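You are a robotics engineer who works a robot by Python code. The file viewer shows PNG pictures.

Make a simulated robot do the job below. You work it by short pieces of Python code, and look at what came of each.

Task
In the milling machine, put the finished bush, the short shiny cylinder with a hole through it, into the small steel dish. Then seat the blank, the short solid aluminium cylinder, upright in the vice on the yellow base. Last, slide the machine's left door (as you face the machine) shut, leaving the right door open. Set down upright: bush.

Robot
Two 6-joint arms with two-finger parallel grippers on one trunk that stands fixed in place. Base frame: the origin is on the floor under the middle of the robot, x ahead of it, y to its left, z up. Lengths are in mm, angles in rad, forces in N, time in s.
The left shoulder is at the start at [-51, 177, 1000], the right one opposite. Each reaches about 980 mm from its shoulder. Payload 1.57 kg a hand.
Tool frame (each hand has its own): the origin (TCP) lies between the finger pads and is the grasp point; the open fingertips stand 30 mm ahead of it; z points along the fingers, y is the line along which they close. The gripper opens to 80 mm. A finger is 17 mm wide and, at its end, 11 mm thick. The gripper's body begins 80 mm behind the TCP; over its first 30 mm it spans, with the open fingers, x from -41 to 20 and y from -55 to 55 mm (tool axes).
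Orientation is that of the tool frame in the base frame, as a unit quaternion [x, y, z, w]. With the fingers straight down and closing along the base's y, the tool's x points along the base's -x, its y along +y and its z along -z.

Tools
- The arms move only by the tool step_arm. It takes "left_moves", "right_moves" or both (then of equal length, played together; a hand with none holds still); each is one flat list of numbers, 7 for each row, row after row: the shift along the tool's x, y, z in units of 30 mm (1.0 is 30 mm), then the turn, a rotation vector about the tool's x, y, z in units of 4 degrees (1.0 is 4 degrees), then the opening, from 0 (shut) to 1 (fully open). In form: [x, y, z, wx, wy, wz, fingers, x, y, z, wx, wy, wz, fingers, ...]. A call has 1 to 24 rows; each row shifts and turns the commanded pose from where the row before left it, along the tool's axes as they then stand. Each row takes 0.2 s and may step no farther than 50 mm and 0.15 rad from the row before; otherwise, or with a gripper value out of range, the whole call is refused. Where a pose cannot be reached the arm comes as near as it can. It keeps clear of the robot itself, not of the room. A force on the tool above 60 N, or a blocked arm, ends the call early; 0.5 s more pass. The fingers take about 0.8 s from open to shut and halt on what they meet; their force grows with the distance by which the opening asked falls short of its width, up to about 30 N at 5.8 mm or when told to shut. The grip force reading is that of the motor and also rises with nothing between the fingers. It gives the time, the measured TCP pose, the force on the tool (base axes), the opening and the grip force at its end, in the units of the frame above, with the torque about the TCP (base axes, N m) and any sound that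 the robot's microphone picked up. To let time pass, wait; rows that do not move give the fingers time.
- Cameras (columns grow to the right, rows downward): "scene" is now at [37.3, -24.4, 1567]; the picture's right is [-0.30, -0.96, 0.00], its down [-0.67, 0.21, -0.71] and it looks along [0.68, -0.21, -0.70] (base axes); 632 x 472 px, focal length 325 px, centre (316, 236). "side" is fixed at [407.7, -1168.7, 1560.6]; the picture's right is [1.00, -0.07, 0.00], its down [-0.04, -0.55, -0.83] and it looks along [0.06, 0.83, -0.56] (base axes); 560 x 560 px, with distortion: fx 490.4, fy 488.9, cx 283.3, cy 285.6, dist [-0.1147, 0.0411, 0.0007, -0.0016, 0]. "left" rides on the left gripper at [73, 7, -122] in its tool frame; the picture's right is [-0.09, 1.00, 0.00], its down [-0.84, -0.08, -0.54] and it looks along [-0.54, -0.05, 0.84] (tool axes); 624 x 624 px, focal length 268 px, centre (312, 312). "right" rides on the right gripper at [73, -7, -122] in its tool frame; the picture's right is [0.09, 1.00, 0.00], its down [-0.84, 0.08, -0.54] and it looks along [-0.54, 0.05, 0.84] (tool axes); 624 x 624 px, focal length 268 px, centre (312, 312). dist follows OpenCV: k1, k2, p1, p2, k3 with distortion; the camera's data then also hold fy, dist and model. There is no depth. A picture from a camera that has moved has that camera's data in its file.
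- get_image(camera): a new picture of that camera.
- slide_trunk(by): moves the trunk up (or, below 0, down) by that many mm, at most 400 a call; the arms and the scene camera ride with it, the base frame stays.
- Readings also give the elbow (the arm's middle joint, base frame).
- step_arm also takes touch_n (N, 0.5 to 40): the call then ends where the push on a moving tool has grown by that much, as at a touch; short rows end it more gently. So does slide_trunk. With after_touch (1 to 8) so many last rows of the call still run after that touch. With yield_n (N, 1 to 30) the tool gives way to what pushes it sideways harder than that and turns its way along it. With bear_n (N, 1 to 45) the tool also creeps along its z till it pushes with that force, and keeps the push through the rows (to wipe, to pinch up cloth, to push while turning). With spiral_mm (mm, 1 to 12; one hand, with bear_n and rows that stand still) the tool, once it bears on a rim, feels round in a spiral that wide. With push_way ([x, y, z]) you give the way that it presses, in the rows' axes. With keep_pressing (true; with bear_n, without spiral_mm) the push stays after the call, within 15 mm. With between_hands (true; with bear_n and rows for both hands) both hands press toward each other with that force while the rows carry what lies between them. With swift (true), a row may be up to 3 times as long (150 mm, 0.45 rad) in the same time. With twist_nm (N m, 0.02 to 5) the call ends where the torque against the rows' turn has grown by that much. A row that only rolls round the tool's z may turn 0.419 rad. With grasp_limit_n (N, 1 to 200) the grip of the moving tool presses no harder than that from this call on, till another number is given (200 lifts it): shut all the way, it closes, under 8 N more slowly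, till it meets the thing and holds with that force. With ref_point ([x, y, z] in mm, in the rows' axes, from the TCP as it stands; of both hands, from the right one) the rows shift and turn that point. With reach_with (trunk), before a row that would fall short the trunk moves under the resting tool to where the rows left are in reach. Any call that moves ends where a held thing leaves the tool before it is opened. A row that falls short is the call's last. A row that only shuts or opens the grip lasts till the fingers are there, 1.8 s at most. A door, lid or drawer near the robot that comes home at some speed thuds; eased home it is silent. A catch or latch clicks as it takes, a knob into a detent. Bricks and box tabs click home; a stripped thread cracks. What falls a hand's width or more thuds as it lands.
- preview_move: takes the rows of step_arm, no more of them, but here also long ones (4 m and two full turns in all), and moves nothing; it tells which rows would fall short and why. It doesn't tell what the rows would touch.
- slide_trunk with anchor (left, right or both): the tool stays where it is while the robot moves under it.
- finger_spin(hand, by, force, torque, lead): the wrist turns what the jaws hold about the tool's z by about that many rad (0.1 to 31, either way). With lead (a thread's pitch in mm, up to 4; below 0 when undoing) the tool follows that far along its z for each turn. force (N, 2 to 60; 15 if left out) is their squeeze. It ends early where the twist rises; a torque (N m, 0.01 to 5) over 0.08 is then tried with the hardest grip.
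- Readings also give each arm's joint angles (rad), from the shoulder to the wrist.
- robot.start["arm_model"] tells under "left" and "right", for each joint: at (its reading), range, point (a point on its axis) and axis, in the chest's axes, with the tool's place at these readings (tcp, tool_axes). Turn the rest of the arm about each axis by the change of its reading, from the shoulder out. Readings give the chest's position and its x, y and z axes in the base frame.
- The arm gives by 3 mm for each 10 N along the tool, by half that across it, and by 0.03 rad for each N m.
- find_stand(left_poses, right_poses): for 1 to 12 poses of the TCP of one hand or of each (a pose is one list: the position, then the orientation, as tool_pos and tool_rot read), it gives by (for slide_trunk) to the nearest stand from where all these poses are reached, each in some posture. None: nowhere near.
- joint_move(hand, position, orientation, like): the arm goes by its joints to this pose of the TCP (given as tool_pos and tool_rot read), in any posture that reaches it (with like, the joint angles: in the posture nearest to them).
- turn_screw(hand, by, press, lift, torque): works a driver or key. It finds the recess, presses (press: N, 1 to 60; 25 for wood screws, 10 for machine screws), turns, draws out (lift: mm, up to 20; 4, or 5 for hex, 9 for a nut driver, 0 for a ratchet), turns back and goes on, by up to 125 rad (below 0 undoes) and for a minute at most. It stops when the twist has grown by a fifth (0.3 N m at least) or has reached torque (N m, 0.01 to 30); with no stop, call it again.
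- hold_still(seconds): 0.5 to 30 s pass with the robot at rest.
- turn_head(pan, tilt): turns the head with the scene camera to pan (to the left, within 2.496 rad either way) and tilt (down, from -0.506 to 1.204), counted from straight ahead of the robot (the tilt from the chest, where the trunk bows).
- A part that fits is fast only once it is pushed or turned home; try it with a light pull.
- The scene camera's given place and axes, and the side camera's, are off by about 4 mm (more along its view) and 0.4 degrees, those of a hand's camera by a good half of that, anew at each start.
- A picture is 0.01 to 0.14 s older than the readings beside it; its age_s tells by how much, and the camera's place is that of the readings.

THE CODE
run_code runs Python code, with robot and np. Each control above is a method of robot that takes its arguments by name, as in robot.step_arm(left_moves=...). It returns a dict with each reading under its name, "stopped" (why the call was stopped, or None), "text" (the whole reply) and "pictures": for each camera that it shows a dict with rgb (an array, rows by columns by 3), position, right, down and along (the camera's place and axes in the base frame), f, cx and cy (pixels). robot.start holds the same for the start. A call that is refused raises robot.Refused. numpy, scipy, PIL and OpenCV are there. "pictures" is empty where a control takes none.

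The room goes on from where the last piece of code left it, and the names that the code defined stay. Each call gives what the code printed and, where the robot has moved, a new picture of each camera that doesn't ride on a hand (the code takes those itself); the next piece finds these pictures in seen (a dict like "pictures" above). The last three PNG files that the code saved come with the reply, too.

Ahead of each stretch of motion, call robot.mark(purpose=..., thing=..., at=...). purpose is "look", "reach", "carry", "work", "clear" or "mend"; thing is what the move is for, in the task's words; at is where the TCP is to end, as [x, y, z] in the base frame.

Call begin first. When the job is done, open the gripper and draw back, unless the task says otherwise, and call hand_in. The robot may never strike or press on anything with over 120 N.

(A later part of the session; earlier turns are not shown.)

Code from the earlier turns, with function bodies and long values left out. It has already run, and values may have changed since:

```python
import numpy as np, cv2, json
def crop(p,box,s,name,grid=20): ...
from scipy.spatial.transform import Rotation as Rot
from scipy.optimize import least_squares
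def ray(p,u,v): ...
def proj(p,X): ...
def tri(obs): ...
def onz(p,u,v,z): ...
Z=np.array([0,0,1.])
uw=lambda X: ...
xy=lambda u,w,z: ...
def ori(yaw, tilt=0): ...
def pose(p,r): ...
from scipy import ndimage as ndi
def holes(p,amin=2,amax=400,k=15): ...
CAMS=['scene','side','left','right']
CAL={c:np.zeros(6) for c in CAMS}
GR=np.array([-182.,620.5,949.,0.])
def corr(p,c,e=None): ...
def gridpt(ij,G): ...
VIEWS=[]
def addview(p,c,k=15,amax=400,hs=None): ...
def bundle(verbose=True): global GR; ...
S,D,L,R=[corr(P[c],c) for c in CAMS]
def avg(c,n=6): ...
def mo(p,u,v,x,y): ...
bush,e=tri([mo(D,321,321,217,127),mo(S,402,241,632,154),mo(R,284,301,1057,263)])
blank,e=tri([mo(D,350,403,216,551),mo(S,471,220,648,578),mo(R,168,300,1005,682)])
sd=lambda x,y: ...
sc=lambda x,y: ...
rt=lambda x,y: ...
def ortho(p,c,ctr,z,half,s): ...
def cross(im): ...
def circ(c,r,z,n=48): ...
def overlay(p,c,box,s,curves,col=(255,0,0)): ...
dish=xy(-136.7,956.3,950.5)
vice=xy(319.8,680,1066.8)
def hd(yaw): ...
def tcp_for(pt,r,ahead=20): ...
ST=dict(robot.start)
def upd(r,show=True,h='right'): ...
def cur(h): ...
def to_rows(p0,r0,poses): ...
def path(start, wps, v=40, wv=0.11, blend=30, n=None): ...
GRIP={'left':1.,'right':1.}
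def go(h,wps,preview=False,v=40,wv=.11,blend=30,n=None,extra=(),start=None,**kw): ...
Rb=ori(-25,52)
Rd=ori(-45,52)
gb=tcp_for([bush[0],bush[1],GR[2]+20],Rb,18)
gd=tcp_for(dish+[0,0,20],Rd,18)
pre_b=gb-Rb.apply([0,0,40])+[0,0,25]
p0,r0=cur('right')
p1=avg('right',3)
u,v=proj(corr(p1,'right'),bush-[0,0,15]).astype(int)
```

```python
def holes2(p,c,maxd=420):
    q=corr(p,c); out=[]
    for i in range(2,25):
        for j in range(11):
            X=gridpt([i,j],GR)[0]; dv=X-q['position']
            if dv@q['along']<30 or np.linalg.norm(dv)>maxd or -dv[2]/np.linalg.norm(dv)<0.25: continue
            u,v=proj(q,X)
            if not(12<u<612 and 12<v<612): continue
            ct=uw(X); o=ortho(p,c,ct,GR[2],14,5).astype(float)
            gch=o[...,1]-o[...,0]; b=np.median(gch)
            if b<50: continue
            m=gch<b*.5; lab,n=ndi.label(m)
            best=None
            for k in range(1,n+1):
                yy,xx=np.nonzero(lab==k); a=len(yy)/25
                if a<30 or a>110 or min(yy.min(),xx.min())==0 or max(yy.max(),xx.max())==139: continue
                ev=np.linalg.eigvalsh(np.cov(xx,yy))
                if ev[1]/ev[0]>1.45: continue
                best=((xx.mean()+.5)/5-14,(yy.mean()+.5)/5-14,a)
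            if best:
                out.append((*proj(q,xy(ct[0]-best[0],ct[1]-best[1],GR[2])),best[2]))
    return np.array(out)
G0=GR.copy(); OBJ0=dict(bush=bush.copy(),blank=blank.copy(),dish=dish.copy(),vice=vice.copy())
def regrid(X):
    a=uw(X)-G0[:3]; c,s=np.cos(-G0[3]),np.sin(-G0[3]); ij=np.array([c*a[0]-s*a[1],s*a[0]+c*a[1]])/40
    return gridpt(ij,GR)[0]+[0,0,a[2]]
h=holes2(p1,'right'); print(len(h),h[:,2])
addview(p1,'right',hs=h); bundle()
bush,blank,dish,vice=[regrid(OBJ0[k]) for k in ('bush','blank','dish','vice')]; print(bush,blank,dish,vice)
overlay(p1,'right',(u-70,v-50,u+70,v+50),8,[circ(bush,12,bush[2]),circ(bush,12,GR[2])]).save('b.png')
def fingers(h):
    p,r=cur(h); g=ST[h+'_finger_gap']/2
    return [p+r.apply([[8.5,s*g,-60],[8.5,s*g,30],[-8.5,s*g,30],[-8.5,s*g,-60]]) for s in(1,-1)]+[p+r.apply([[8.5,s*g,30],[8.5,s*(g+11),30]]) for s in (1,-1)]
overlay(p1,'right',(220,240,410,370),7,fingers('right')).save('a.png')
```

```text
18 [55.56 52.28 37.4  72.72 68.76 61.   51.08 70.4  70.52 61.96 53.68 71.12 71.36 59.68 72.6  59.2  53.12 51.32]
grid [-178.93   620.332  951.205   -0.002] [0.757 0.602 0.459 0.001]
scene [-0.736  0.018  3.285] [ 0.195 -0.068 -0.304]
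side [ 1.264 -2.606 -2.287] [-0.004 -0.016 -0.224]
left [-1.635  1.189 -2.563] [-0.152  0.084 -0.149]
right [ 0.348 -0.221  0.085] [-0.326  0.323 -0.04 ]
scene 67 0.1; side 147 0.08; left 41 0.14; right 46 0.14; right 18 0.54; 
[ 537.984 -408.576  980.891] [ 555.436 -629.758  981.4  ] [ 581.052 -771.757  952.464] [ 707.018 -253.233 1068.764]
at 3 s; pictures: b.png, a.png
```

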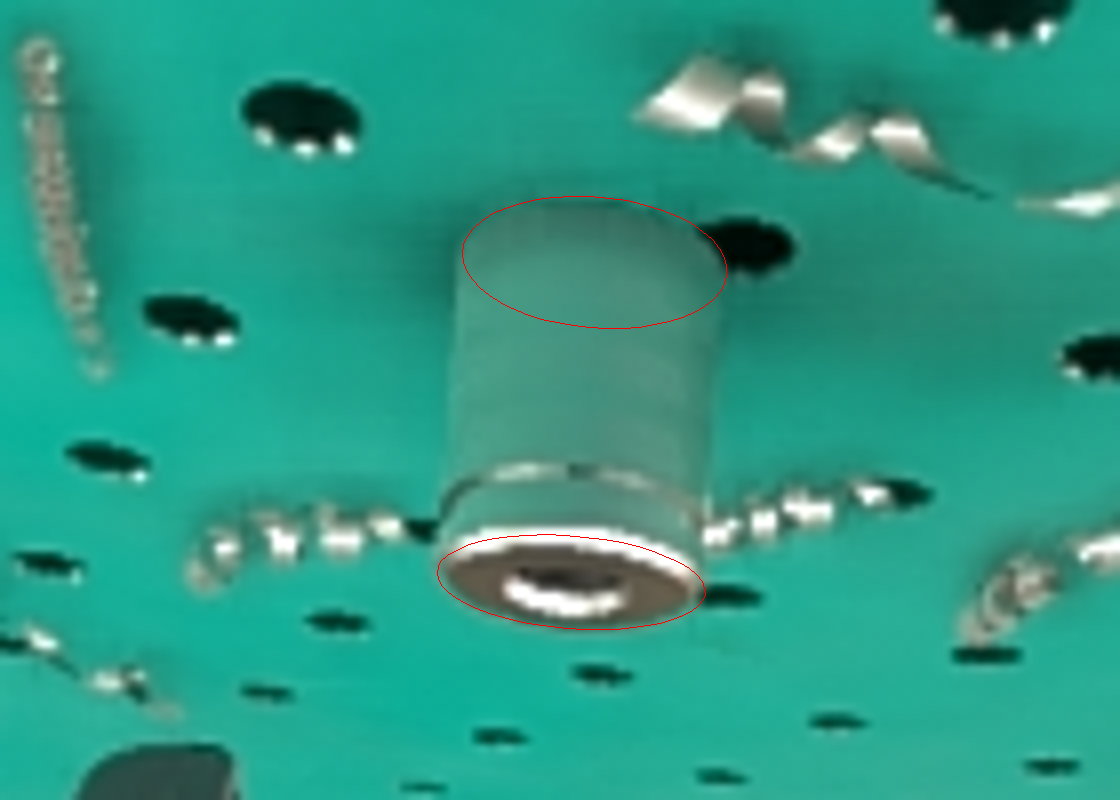

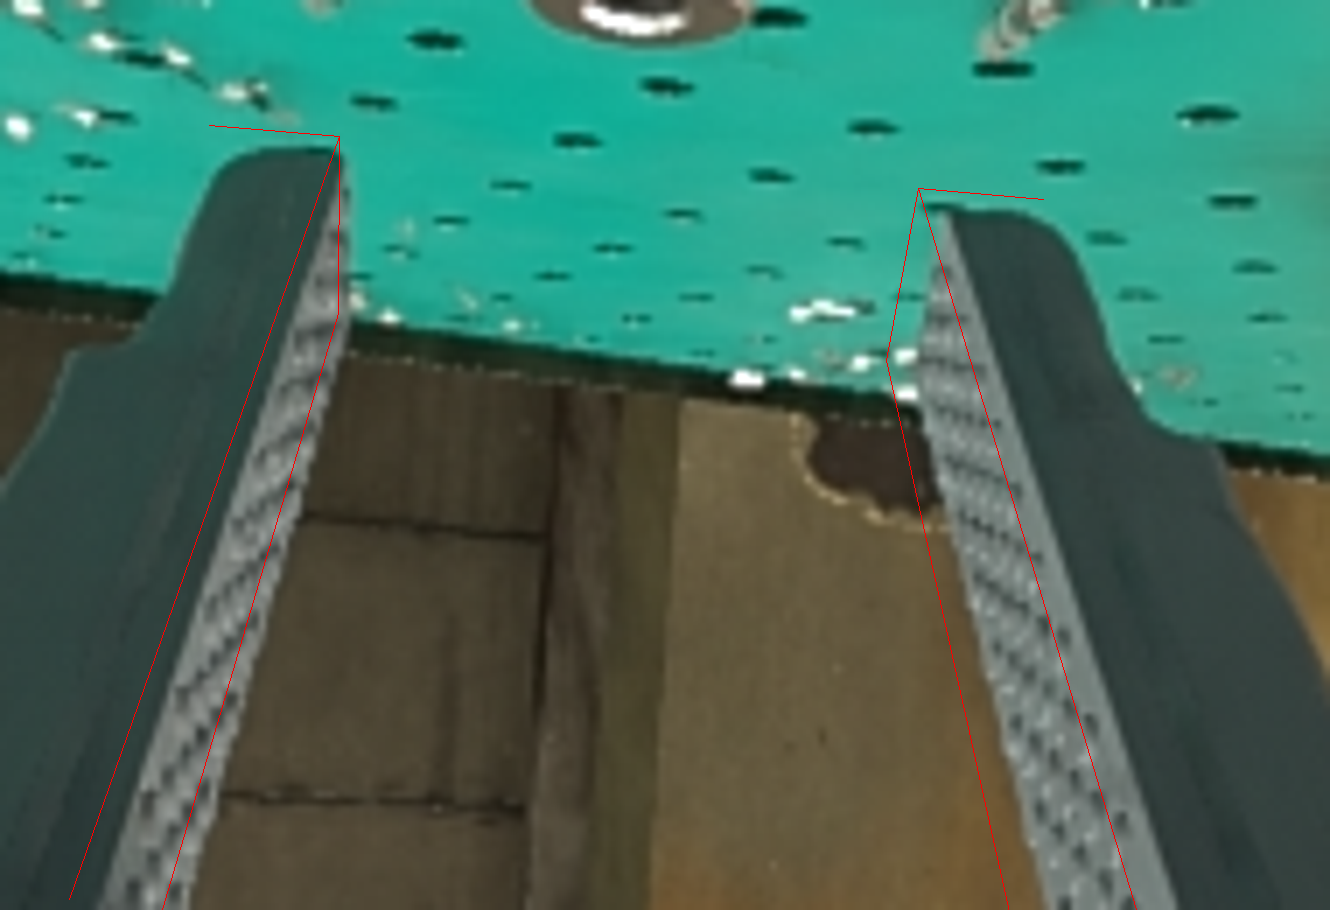

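```python
FOBS=[]
pp,rr=cur('right')
FOBS.append((p1,pp+rr.apply([[-8.5,-25,30],[-8.5,25,30],[8.5,-25,30],[8.5,25,30]]),np.array([[352,318],[918,378],[342,152],[938,207]])/7+[220,240]))
VE={}
def bundle(verbose=True):
    global GR
    hv=[k for k,(p,c,o) in enumerate(VIEWS) if c=='right']
    def res(x):
        r=[]
        for k,(p,c,o) in enumerate(VIEWS):
            i=CAMS.index(c); e=x[4+6*i:10+6*i]
            if k in hv: e=e+x[28+6*hv.index(k):34+6*hv.index(k)]
            r.append(((proj(corr(p,c,e),gridpt(o[:,2:],x[:4]))-o[:,:2])/(0.3 if k<4 else .6)).ravel())
        r=[np.sign(v)*np.sqrt(2*(np.sqrt(1+v*v)-1)) for v in r]
        for i,c in enumerate(CAMS):
            k=1 if i<2 else .65
            r.append(x[4+6*i:10+6*i]/(k*np.array([2.5,2.5,4,.0045,.0045,.0045])))
        r.append(x[28:]/np.tile([.6,.6,.6,.002,.002,.002],len(hv)))
        for p,X,uv in FOBS: r.append(((proj(corr(p,'right',x[22:28]),X)-uv)/1.).ravel())
        return np.concatenate(r)
    x0=np.concatenate([GR]+[CAL[c] for c in CAMS]+[np.zeros(6*len(hv))])
    s=least_squares(res,x0,x_scale=np.array([1,1,1,.002]+[1,1,1,.002,.002,.002]*(4+len(hv))))
    GR=s.x[:4]
    for i,c in enumerate(CAMS): CAL[c]=s.x[4+6*i:10+6*i]
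    for j,k in enumerate(hv): VE[k]=s.x[28+6*j:34+6*j]
    if verbose:
        print('grid',GR)
        for c in CAMS: print(c,CAL[c][:3],np.degrees(CAL[c][3:]))
        for k in hv: print(' view',k,len(VIEWS[k][2]),VE[k][:3],np.degrees(VE[k][3:]))
bundle()
bush,blank,dish,vice=[regrid(OBJ0[k]) for k in ('bush','blank','dish','vice')]; print(bush,blank,dish,vice)
gb=tcp_for([bush[0],bush[1],GR[2]+20],Rb,18)
go('right',[(gb,Rb,.62)],v=20)
p2=avg('right',3)
overlay(p2,'right',(220,220,410,370),7,fingers('right')+[circ(bush,12,bush[2]),circ(bush,12,GR[2])]).save('a.png')
crop(avg('side',3),(260,260,360,350),10,'b.png')
```

```text
grid [-180.101  620.826  949.303    0.001]
scene [-0.628  0.435  5.418] [ 0.188  0.047 -0.185]
side [-0.844 -0.19  -2.631] [-0.007  0.121 -0.129]
left [-2.677  1.033 -0.721] [-0.161  0.026 -0.015]
right [-0.28  -1.087  1.436] [-0.148  0.062  0.034]
 view 3 46 [ 0.63   0.275 -0.185] [-0.122  0.086 -0.003]
 view 4 18 [-0.258 -0.374 -0.028] [ 0.053 -0.009  0.037]
[ 537.964 -410.418  978.989] [ 554.766 -631.65   979.498] [ 579.964 -773.724  950.562] [ 707.454 -255.573 1066.862]
t 4.4 stopped None | pos [524.9, -405.7, 979.9] rot [0.198, 0.878, -0.096, 0.425] F [-0.3, -0.7, -0.8] T [0.01, -0.03, 0.01] gap 50.0 0.1 q [0.367, 0.173, 0.0, 2.122, -0.065, 0.545, 0.143] chest [-81.3, -0.2, 1004.1]
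["right joints allow a turn about the tool's z of: [2.793, -3.142]"]
 rows 5 err [-0.209 -1.276 -0.484] [ 0.129  0.312 -0.424]
at 4 s; pictures: scene, side, a.png, b.png
```

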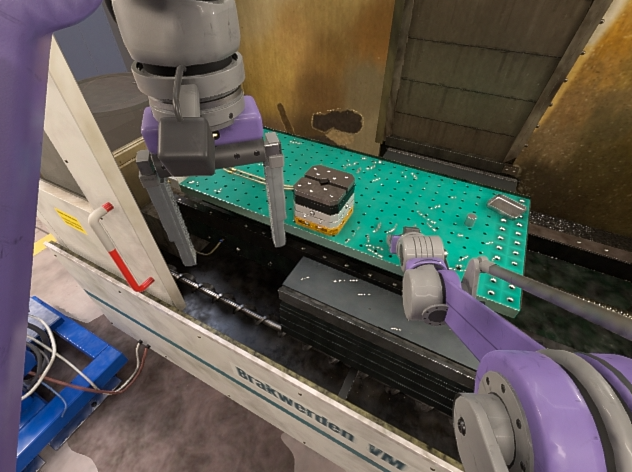

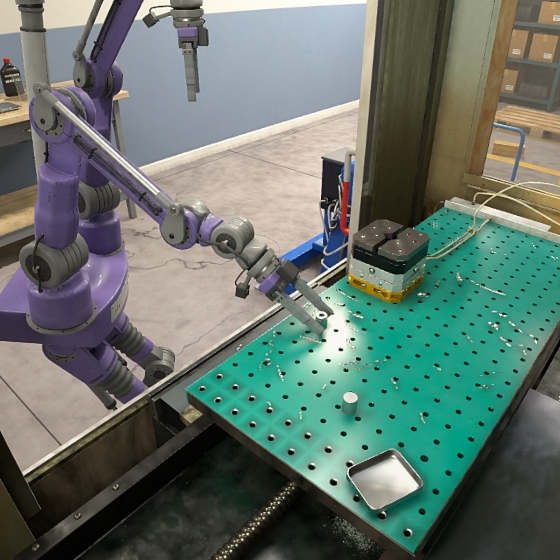

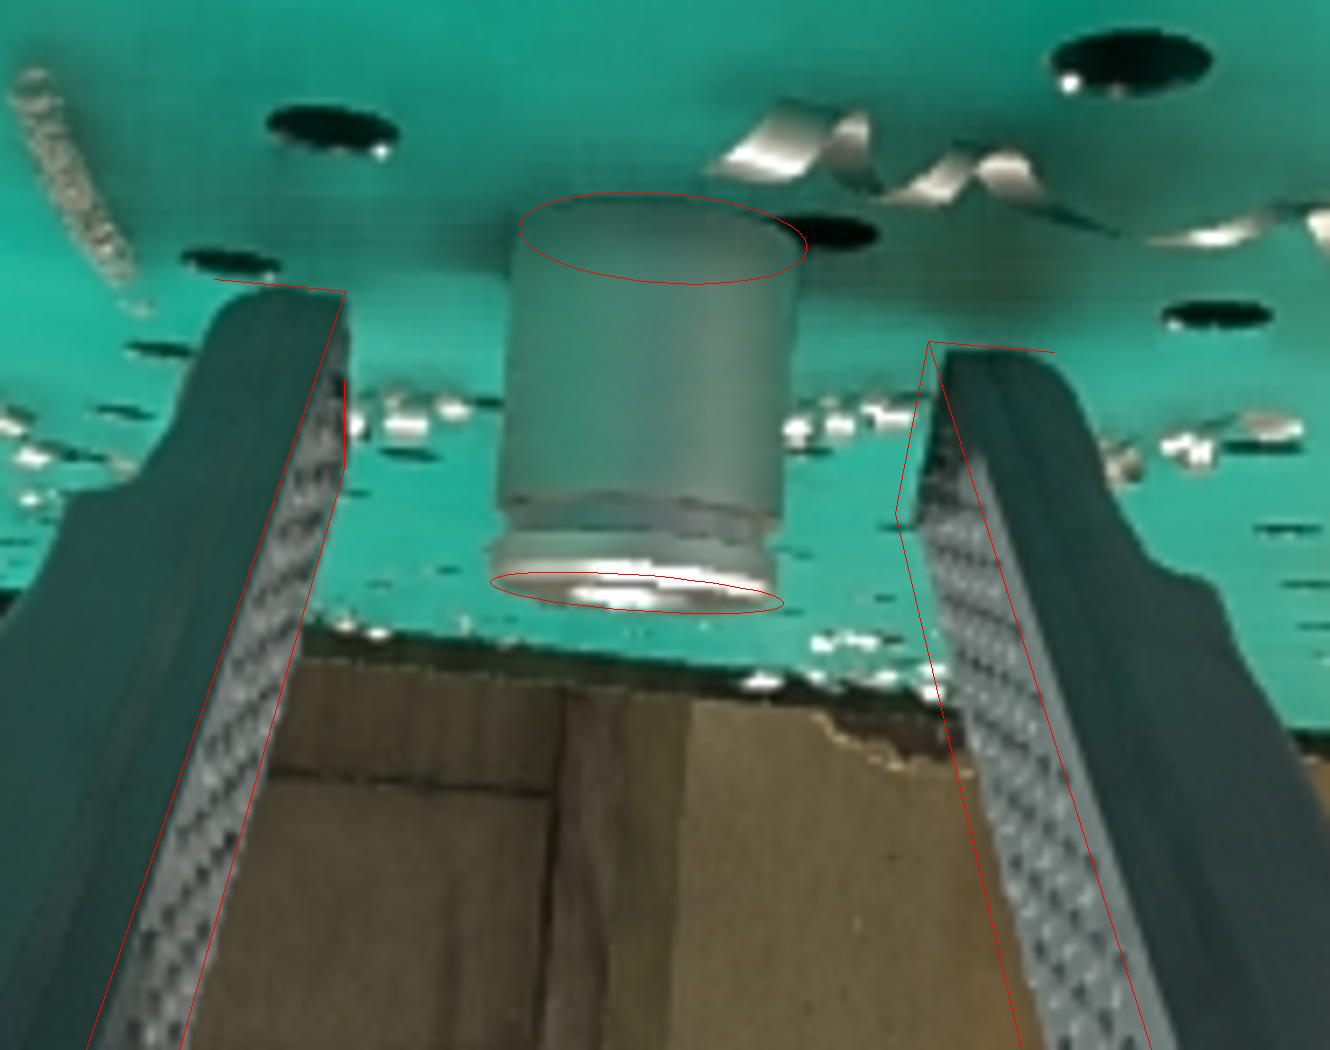

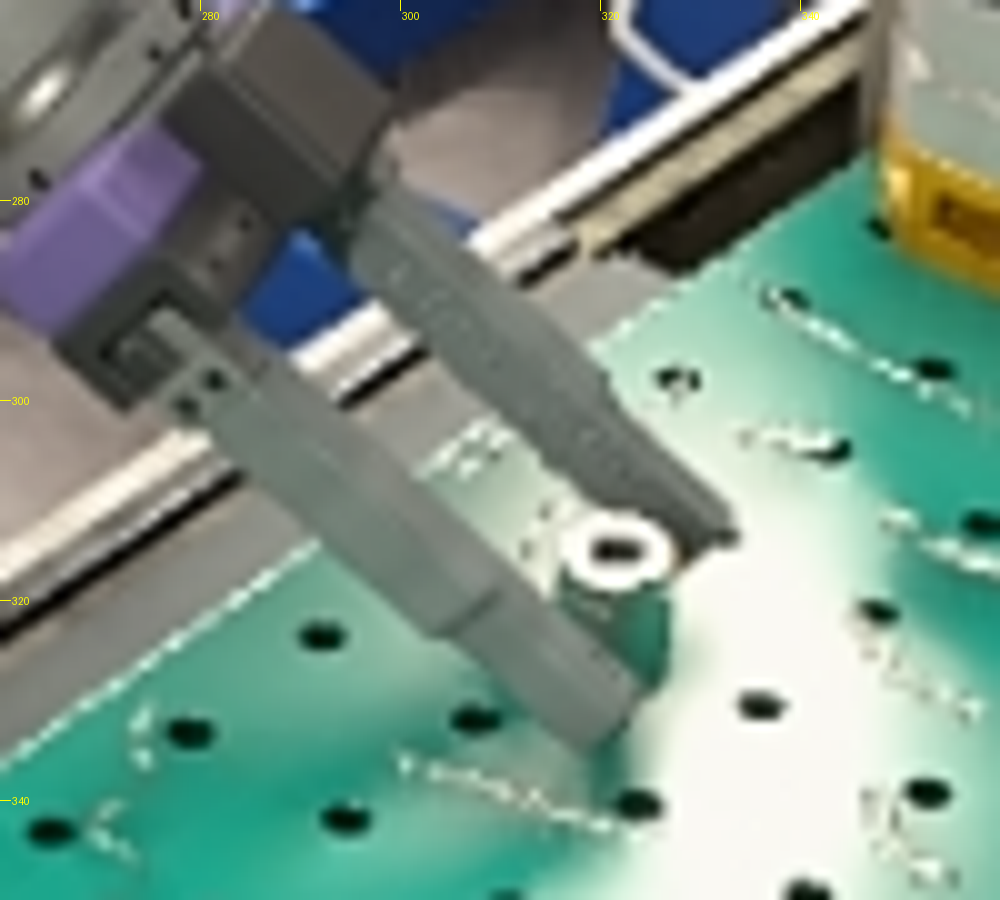

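```python
upd(robot.step_arm(right_moves=[0,0,0,0,0,0,0],grasp_limit_n=20)); GRIP['right']=0
pp,rr=cur('right'); held_c=rr.inv().apply(np.r_[bush[:2],GR[2]]-pp); held_ax=rr.inv().apply(Z); print(held_c,held_ax); held_c[1]=0
def heldcirc(h='right'):
    p,r=cur(h); a=r.apply(held_ax); b=p+r.apply(held_c); e1=np.cross(a,[1,0,0]); e1/=np.linalg.norm(e1); e2=np.cross(a,e1)
    t=np.linspace(0,2*np.pi,48)[:,None]; c=12*(np.cos(t)*e1+np.sin(t)*e2); return [b+c,b+30*a+c]
p3=avg('right',3)
overlay(p3,'right',(220,220,410,370),6,heldcirc()).save('a.png')
```

```text
t 6.3 stopped None | pos [525.0, -405.7, 979.9] rot [0.198, 0.878, -0.096, 0.425] F [1.1, 0.9, -0.1] T [-0.02, 0.01, 0.03] gap 23.1 17.5 q [0.367, 0.175, 0.0, 2.121, -0.065, 0.546, 0.143] chest [-81.3, -0.2, 1004.1]
["right joints allow a turn about the tool's z of: [2.793, -3.142]"]
[15.48   1.313 29.752] [-0.784 -0.    -0.62 ]
at 6 s; pictures: scene, side, a.png
```

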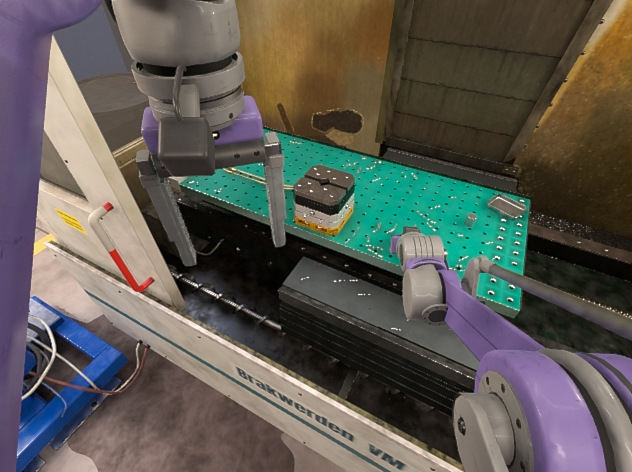

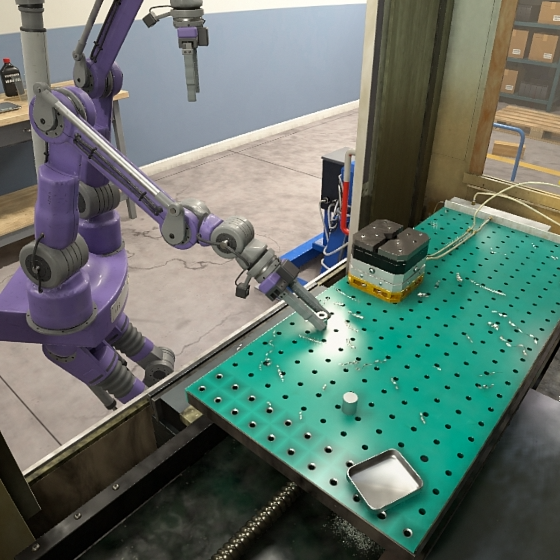

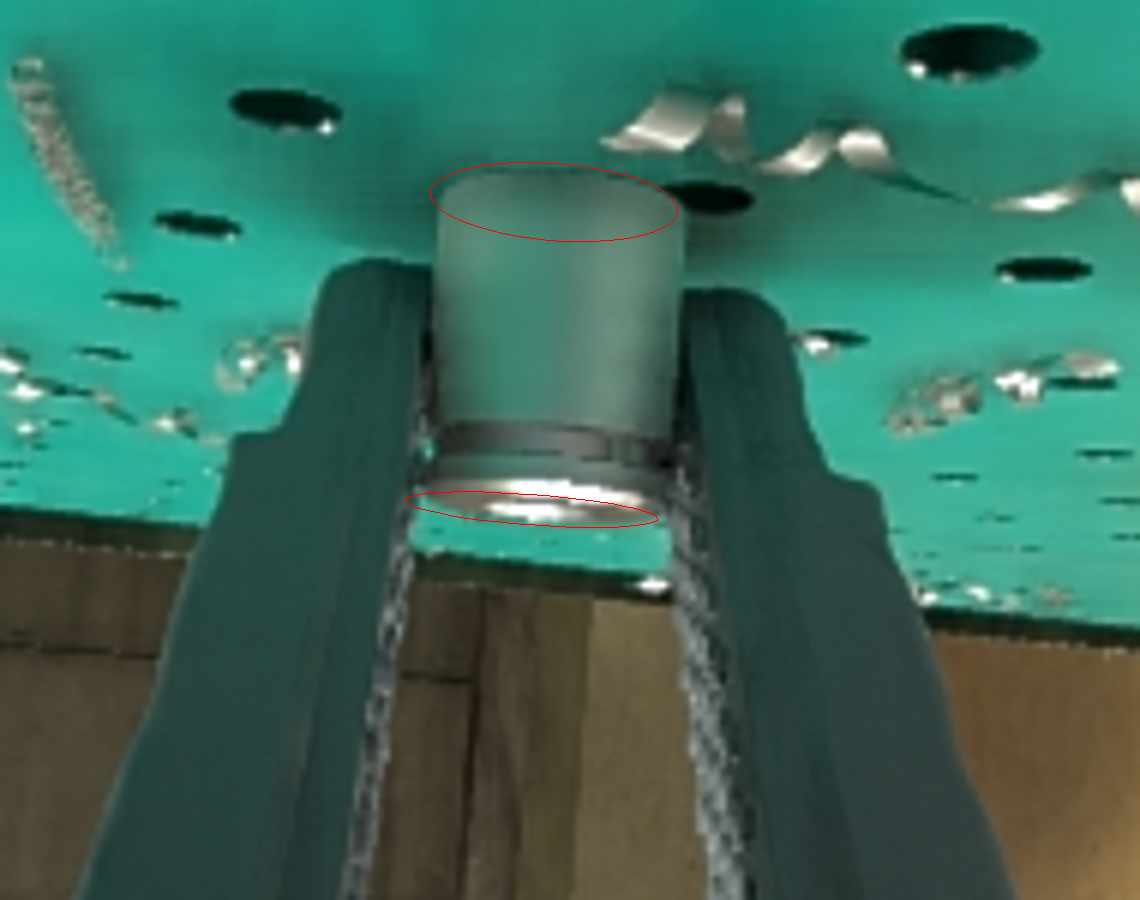

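```python
Rd=Rot.from_euler('z',-19,degrees=True)*rr
gd=dish-Rd.apply(held_c)
wps=[(pp+[0,0,62],rr,0),(gd+[0,0,58]-12*hd(-45),Rd,0),(gd+[0,0,20],Rd,0)]
go('right',wps,preview=True)
robot.mark(purpose='carry',thing='finished bush',at=[float(v) for v in gd])
go('right',wps)
p4=avg('right',3)
overlay(p4,'right',(170,180,460,370),4,heldcirc()+[circ(dish,12,dish[2])]).save('a.png')
overlay(avg('side',3),'side',(280,370,440,530),6,heldcirc()+[circ(dish,12,dish[2])]).save('b.png')
```

```text
16 every row is in reach
t 9.9 stopped None | pos [571.7, -763.3, 1002.0] rot [0.337, 0.835, -0.164, 0.404] F [0.4, -0.1, -0.4] T [0.0, -0.03, -0.03] gap 22.9 17.1 q [0.777, 0.817, 0.0, 1.667, 0.112, 0.571, -0.023] chest [-81.2, -0.3, 1004.1]
["right joints allow a turn about the tool's z of: [2.967, -2.967]"]
 rows 16 err [1.539 0.804 0.841] [-0.062  0.043  0.423]
at 10 s; pictures: scene, side, a.png, b.png
```

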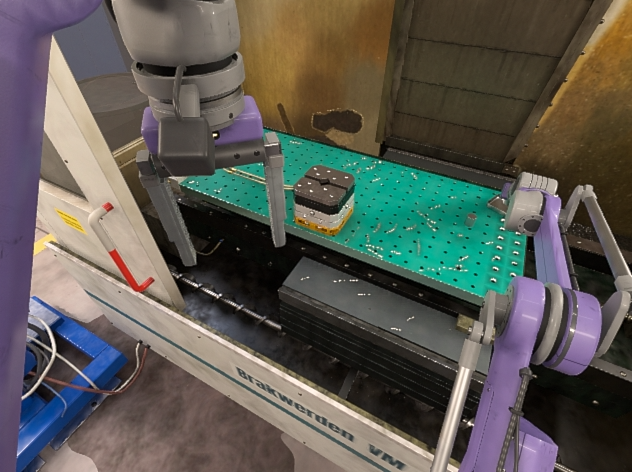

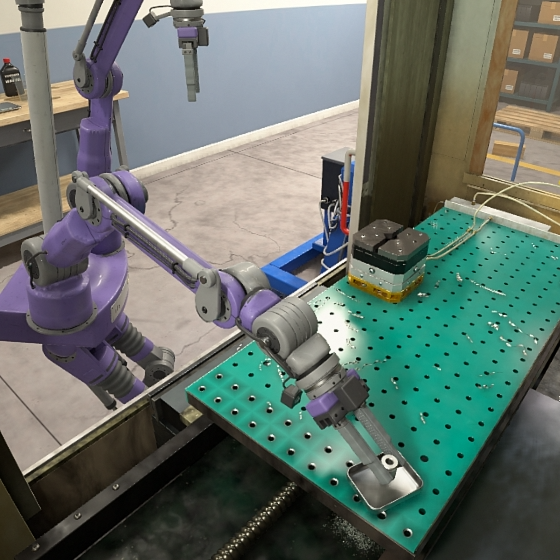

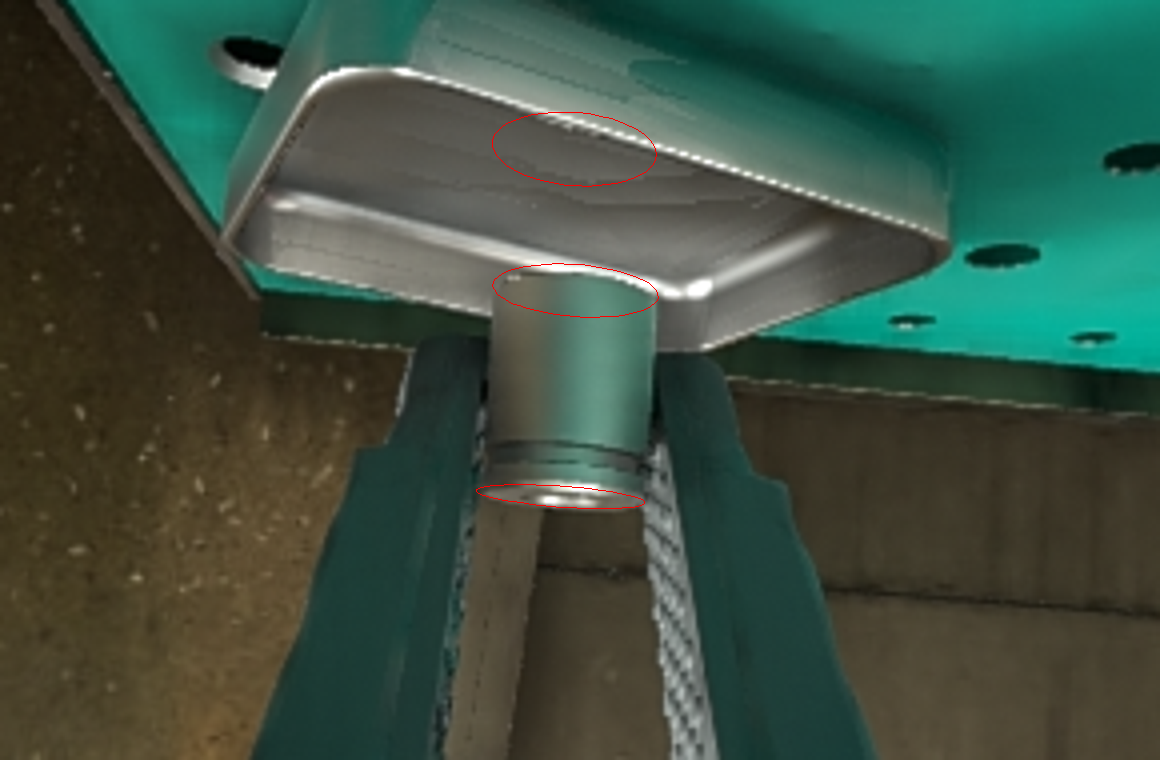

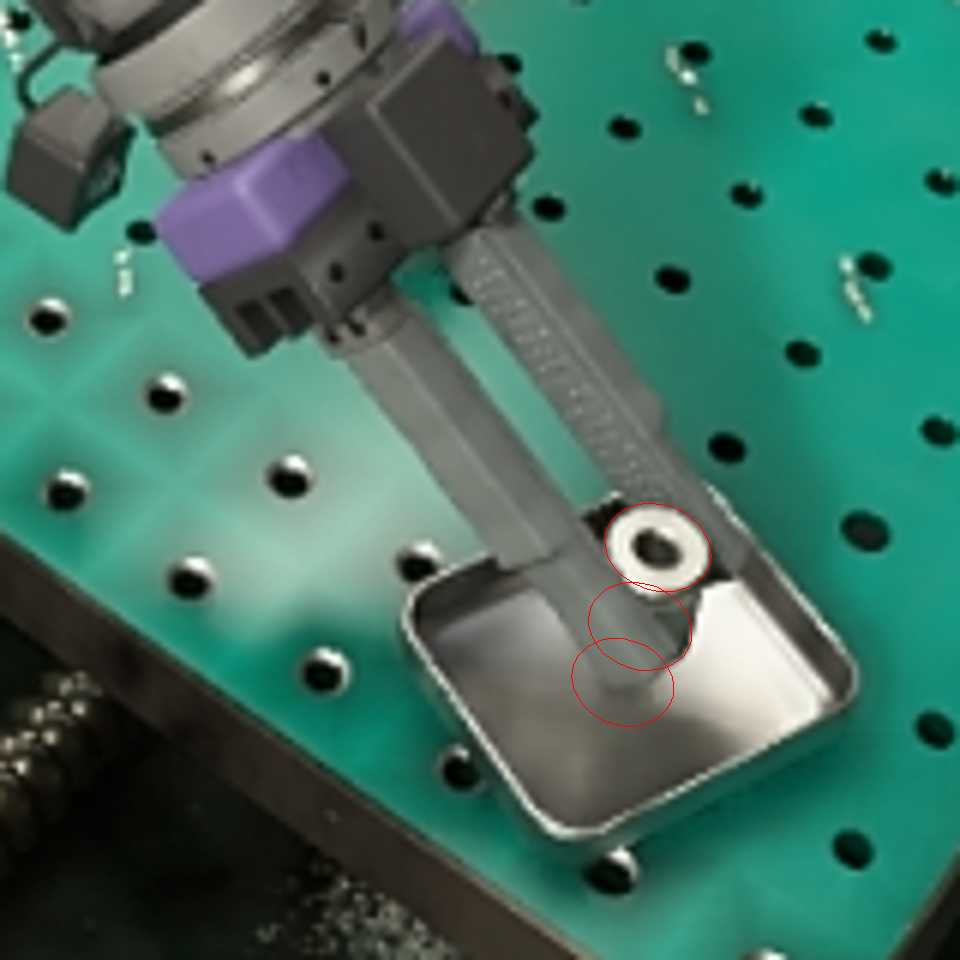

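```python
def down(h,steps,g,lat=(0,0,0),**kw):
    p,r=cur(h); cs=np.cumsum(steps); lat=np.array(lat,float)
    ps=[(p-Z*c+lat*min(1,(i+1)/2),r,g) for i,c in enumerate(cs)]
    return upd(robot.step_arm(**{h+'_moves':to_rows(p,r,ps)},**kw),h=h)
down('right',[5,5,4,3,2,1.5,1,1,1,1,1],0,touch_n=3)
p,r=cur('right'); print('bush base',p+r.apply(held_c),'axis',r.apply(held_ax))
overlay(avg('side',3),'side',(280,370,440,530),6,heldcirc()).save('b.png')
```

```text
t 11.9 stopped stopped in row 7 (right hand): the force on the tool changed by as much as was asked; the commanded pose now lies on the row's line, as far along as the tool got | pos [572.0, -763.7, 983.9] rot [0.336, 0.834, -0.164, 0.404] F [0.7, 0.4, -0.3] T [0.01, -0.03, -0.04] gap 22.9 17.5 q [0.775, 0.833, 0.0, 1.71, 0.108, 0.571, -0.019] chest [-81.3, -0.1, 1004.1]
["right joints allow a turn about the tool's z of: [2.967, -2.967]", "stopped in row 7 (right hand): the force on the tool changed by as much as was asked; the commanded pose now lies on the row's line, as far along as the tool got"]
bush base [ 581.875 -773.305  953.322] axis [0.    0.002 1.   ]
at 12 s; pictures: scene, side, b.png
```

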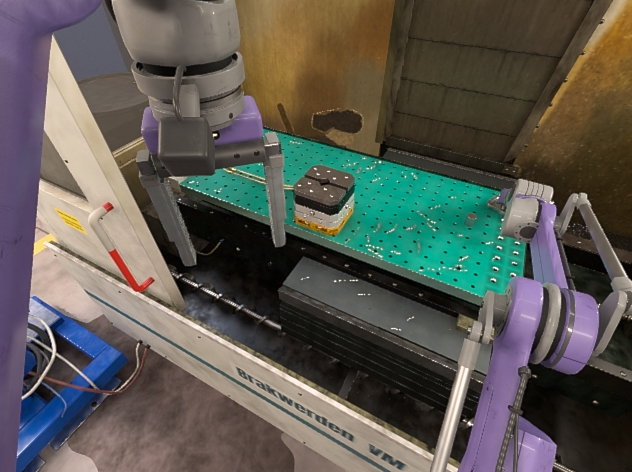

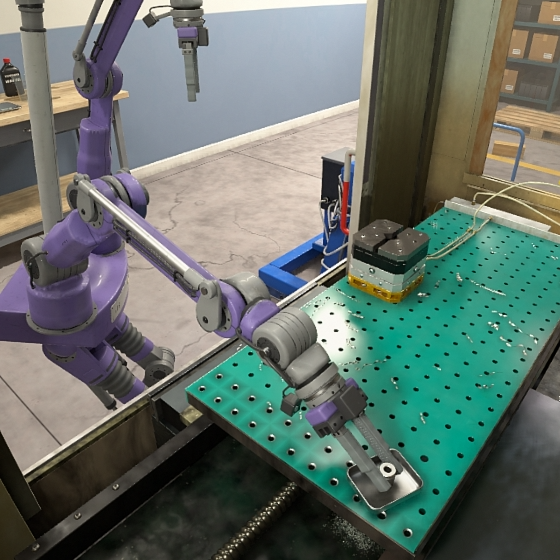

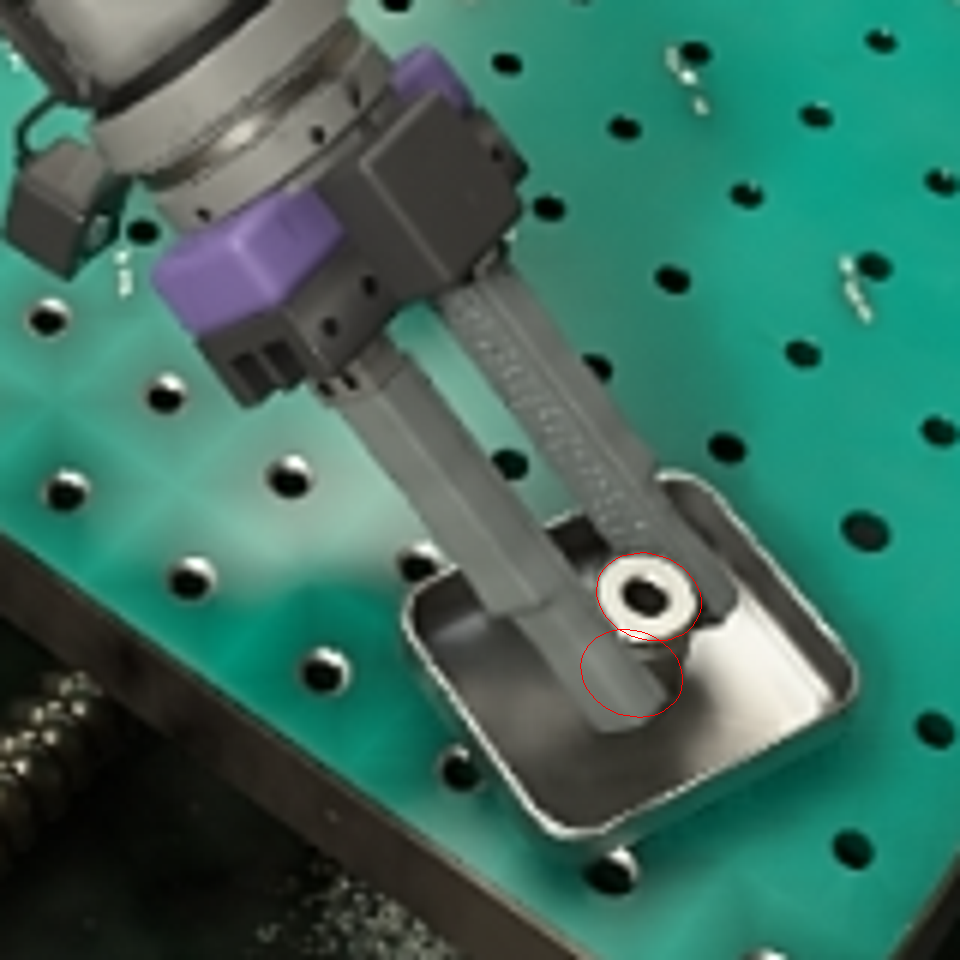

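```python
def jaws(z,vc=None):
    c=uw(vice if vc is None else vc); out=[]
    for s in (1,-1):
        pts=[(-64,6),(-13,6),(0,19),(13,6),(64,6),(64,52),(50,66),(-50,66),(-64,52),(-64,6)]
        out.append(np.array([xy(c[0]+a,c[1]+s*b,z) for a,b in pts]))
    return out
overlay(p1,'right',(410,300,624,400),6,jaws(vice[2])+jaws(vice[2]-13)).save('a.png')
q=dict(p1); q['rgb']=(255*(p1['rgb']/255.)**.55).astype(np.uint8)
crop(q,(410,300,624,400),6,'b.png')
```

```text
at 12 s; pictures: a.png, b.png
```

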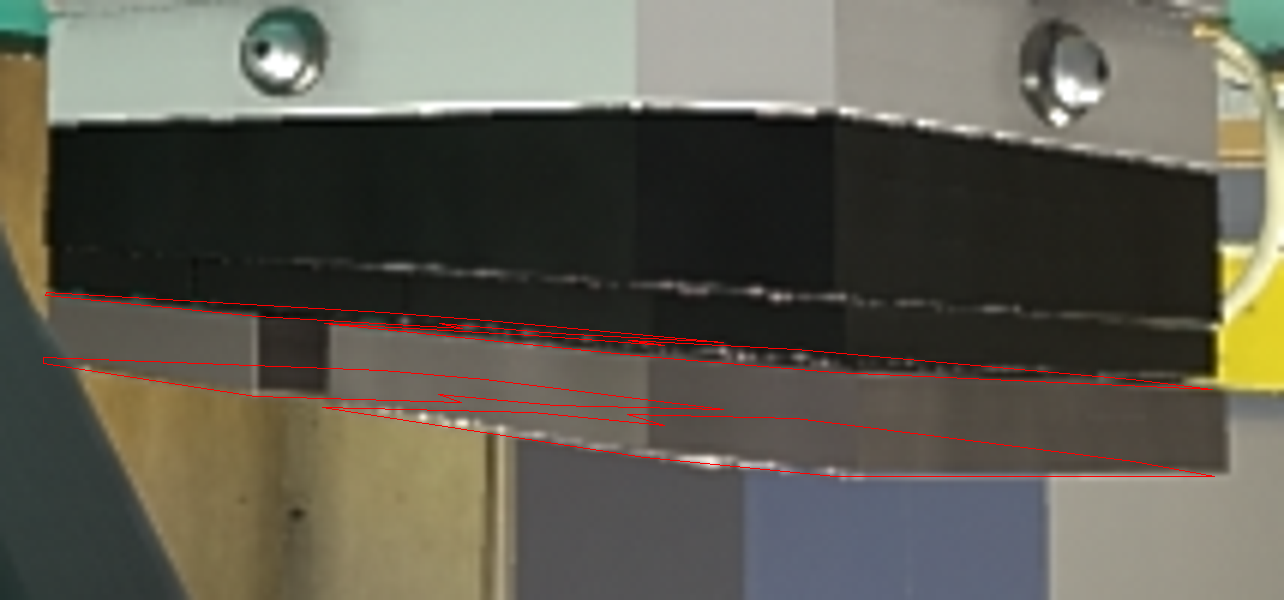

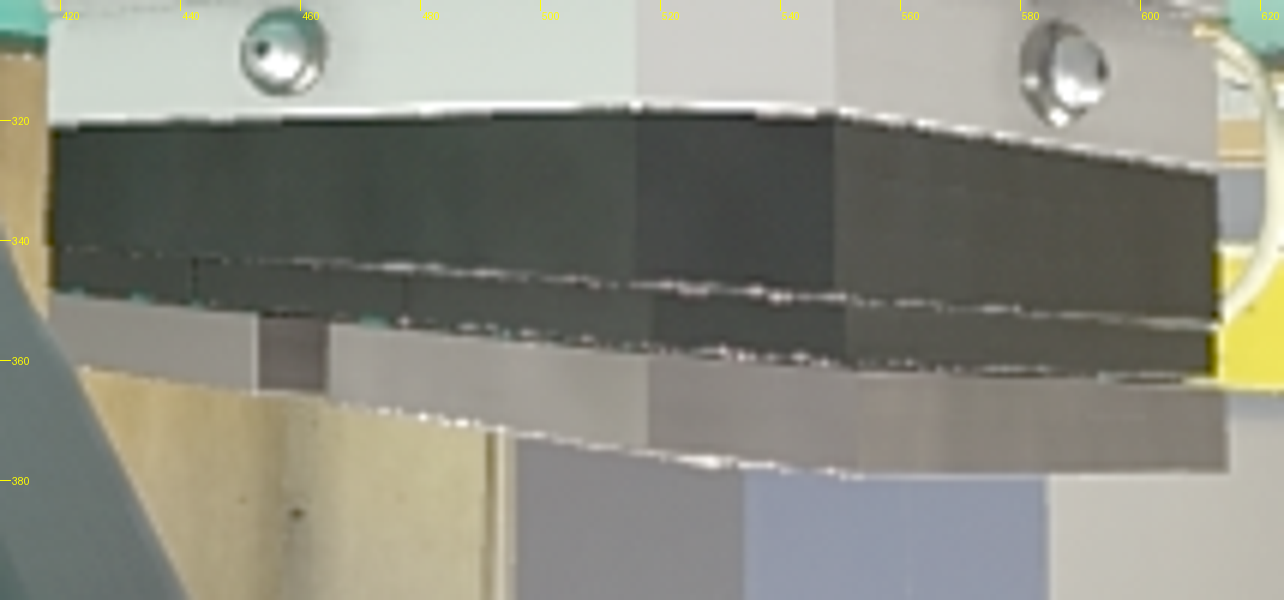

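```python
Rk=ori(-37,40)
gk=np.r_[blank[:2],GR[2]+16.8]-Rk.apply([8.5,0,29])
pre_k=gk-Rk.apply([0,0,22])+[0,0,16]
p,r=cur('right'); up=p+[0,0,50]-30*hd(-44)
robot.mark(purpose='clear',thing='finished bush',at=[float(v) for v in up])
upd(robot.step_arm(right_moves=[0,0,0,0,0,0,.5])); GRIP['right']=.5
p,r=cur('right')
ps=path((p,r,.5),[(up,r,.5),(pre_k,Rk,.58)],v=30,blend=20)
for a in ps: print((a[0]+a[1].apply([8.5,0,30])).round(0),end=' ')
print(robot.preview_move(right_moves=to_rows(p,r,ps))['text'])
crop(avg('side',2),(280,370,440,530),5,'b.png')
```

```text
t 12.4 stopped None | pos [572.0, -763.6, 983.9] rot [0.336, 0.834, -0.164, 0.404] F [-0.3, -0.3, -0.4] T [-0.03, -0.01, -0.01] gap 39.8 0.0 q [0.773, 0.833, 0.0, 1.71, 0.108, 0.571, -0.019] chest [-81.3, -0.2, 1004.1]
["right joints allow a turn about the tool's z of: [2.967, -2.967]"]
[ 582. -774.  965.] [ 575. -766.  982.] [ 566. -755. 1002.] [ 560. -733. 1007.] [ 556. -706. 1005.] [ 552. -678. 1002.] [ 548. -652. 1000.] [ 545. -631.  999.] [ 544. -624.  998.] every row is in reach
at 12 s; pictures: scene, side, b.png
```

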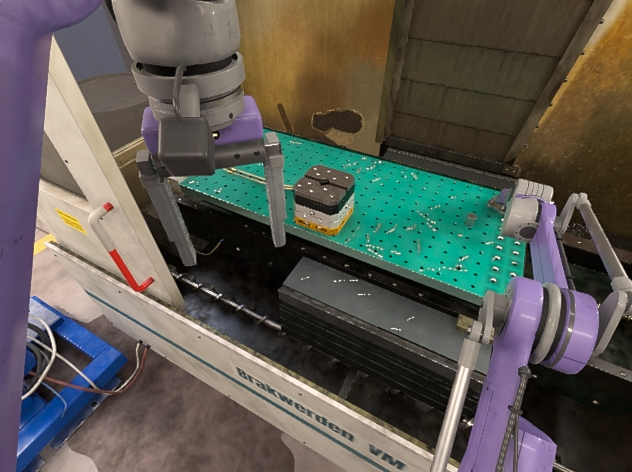

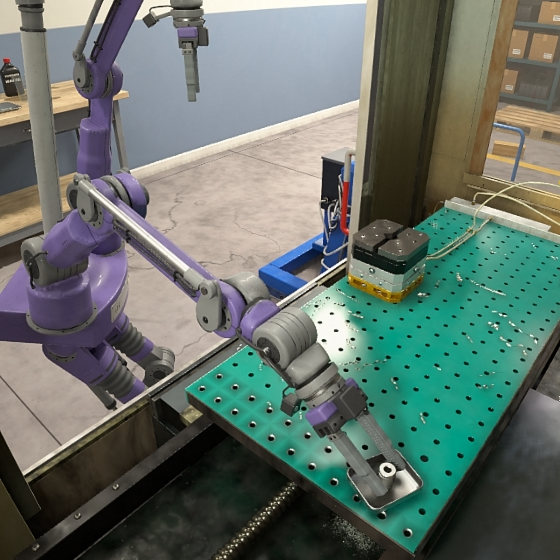

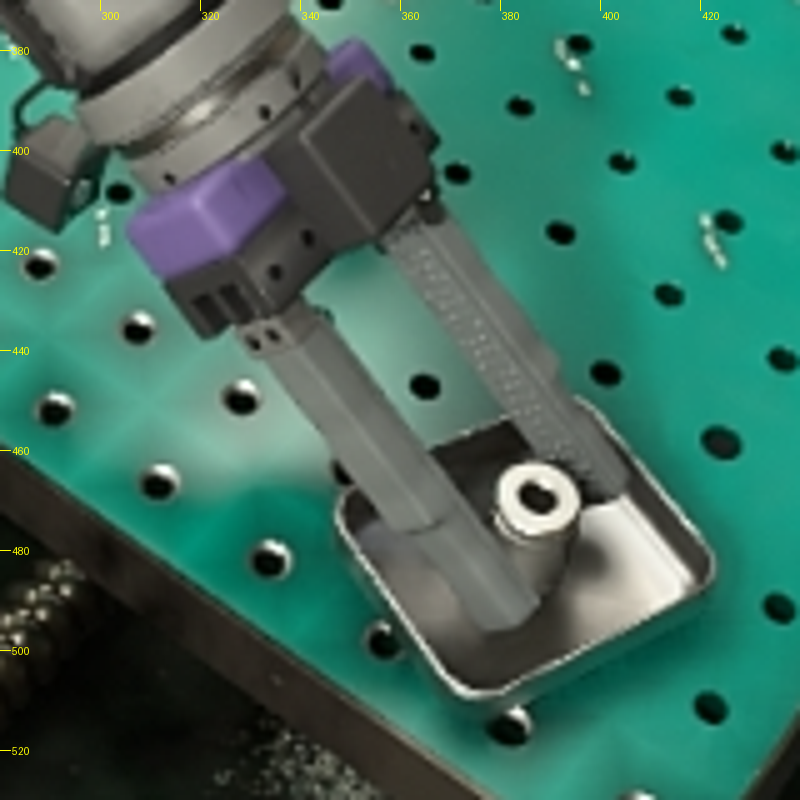

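```python
robot.mark(purpose='reach',thing='blank',at=[float(v) for v in gk])
go('right',[(up,r,.5),(pre_k,Rk,.58)],v=30,blend=20)
p5=avg('right',3)
for pq in (p2,p4,p5):
    h=holes2(pq,'right'); print(len(h))
    if len(h)>3: addview(pq,'right',hs=h)
bundle()
bush,blank,dish,vice=[regrid(OBJ0[k]) for k in ('bush','blank','dish','vice')]; print(blank,vice)
overlay(p5,'right',(220,190,410,340),7,fingers('right')+[circ(blank,12,blank[2]),circ(blank,12,GR[2])]).save('a.png')
crop(p5,(0,0,624,624),1,'b.png',0)
```

```text
t 14.7 stopped None | pos [536.1, -615.7, 1026.7] rot [0.301, 0.89, -0.112, 0.323] F [-0.4, 0.1, -0.1] T [0.01, 0.0, 0.0] gap 47.0 0.0 q [0.672, 0.463, 0.0, 1.728, 0.103, 0.766, -0.037] chest [-81.3, -0.1, 1004.1]
["right joints allow a turn about the tool's z of: [2.967, -2.967]"]
 rows 9 err [2.315 0.14  0.066] [-0.218  0.179 -0.474]
5
6
26
grid [-180.574  621.229  949.564   -0.   ]
scene [0.155 0.397 5.023] [ 0.186  0.021 -0.222]
side [-0.312 -0.138 -3.172] [-0.007  0.078 -0.16 ]
left [-3.195  0.963 -1.09 ] [-0.146  0.036 -0.054]
right [-0.586 -0.944  0.292] [-0.153  0.138  0.021]
 view 3 46 [0.353 0.307 0.308] [-0.093  0.043 -0.024]
 view 4 18 [-0.56  -0.313  0.9  ] [ 0.03  -0.024  0.042]
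 view 5 5 [-0.232  0.153  0.027] [-0.015 -0.002 -0.019]
 view 6 6 [-0.257 -0.603 -0.244] [ 0.017 -0.023 -0.017]
 view 7 26 [ 0.668  0.418 -1.366] [-0.014  0.081  0.041]
[ 554.778 -632.042  979.76 ] [ 707.114 -255.822 1067.124]
at 15 s; pictures: scene, side, a.png, b.png
```

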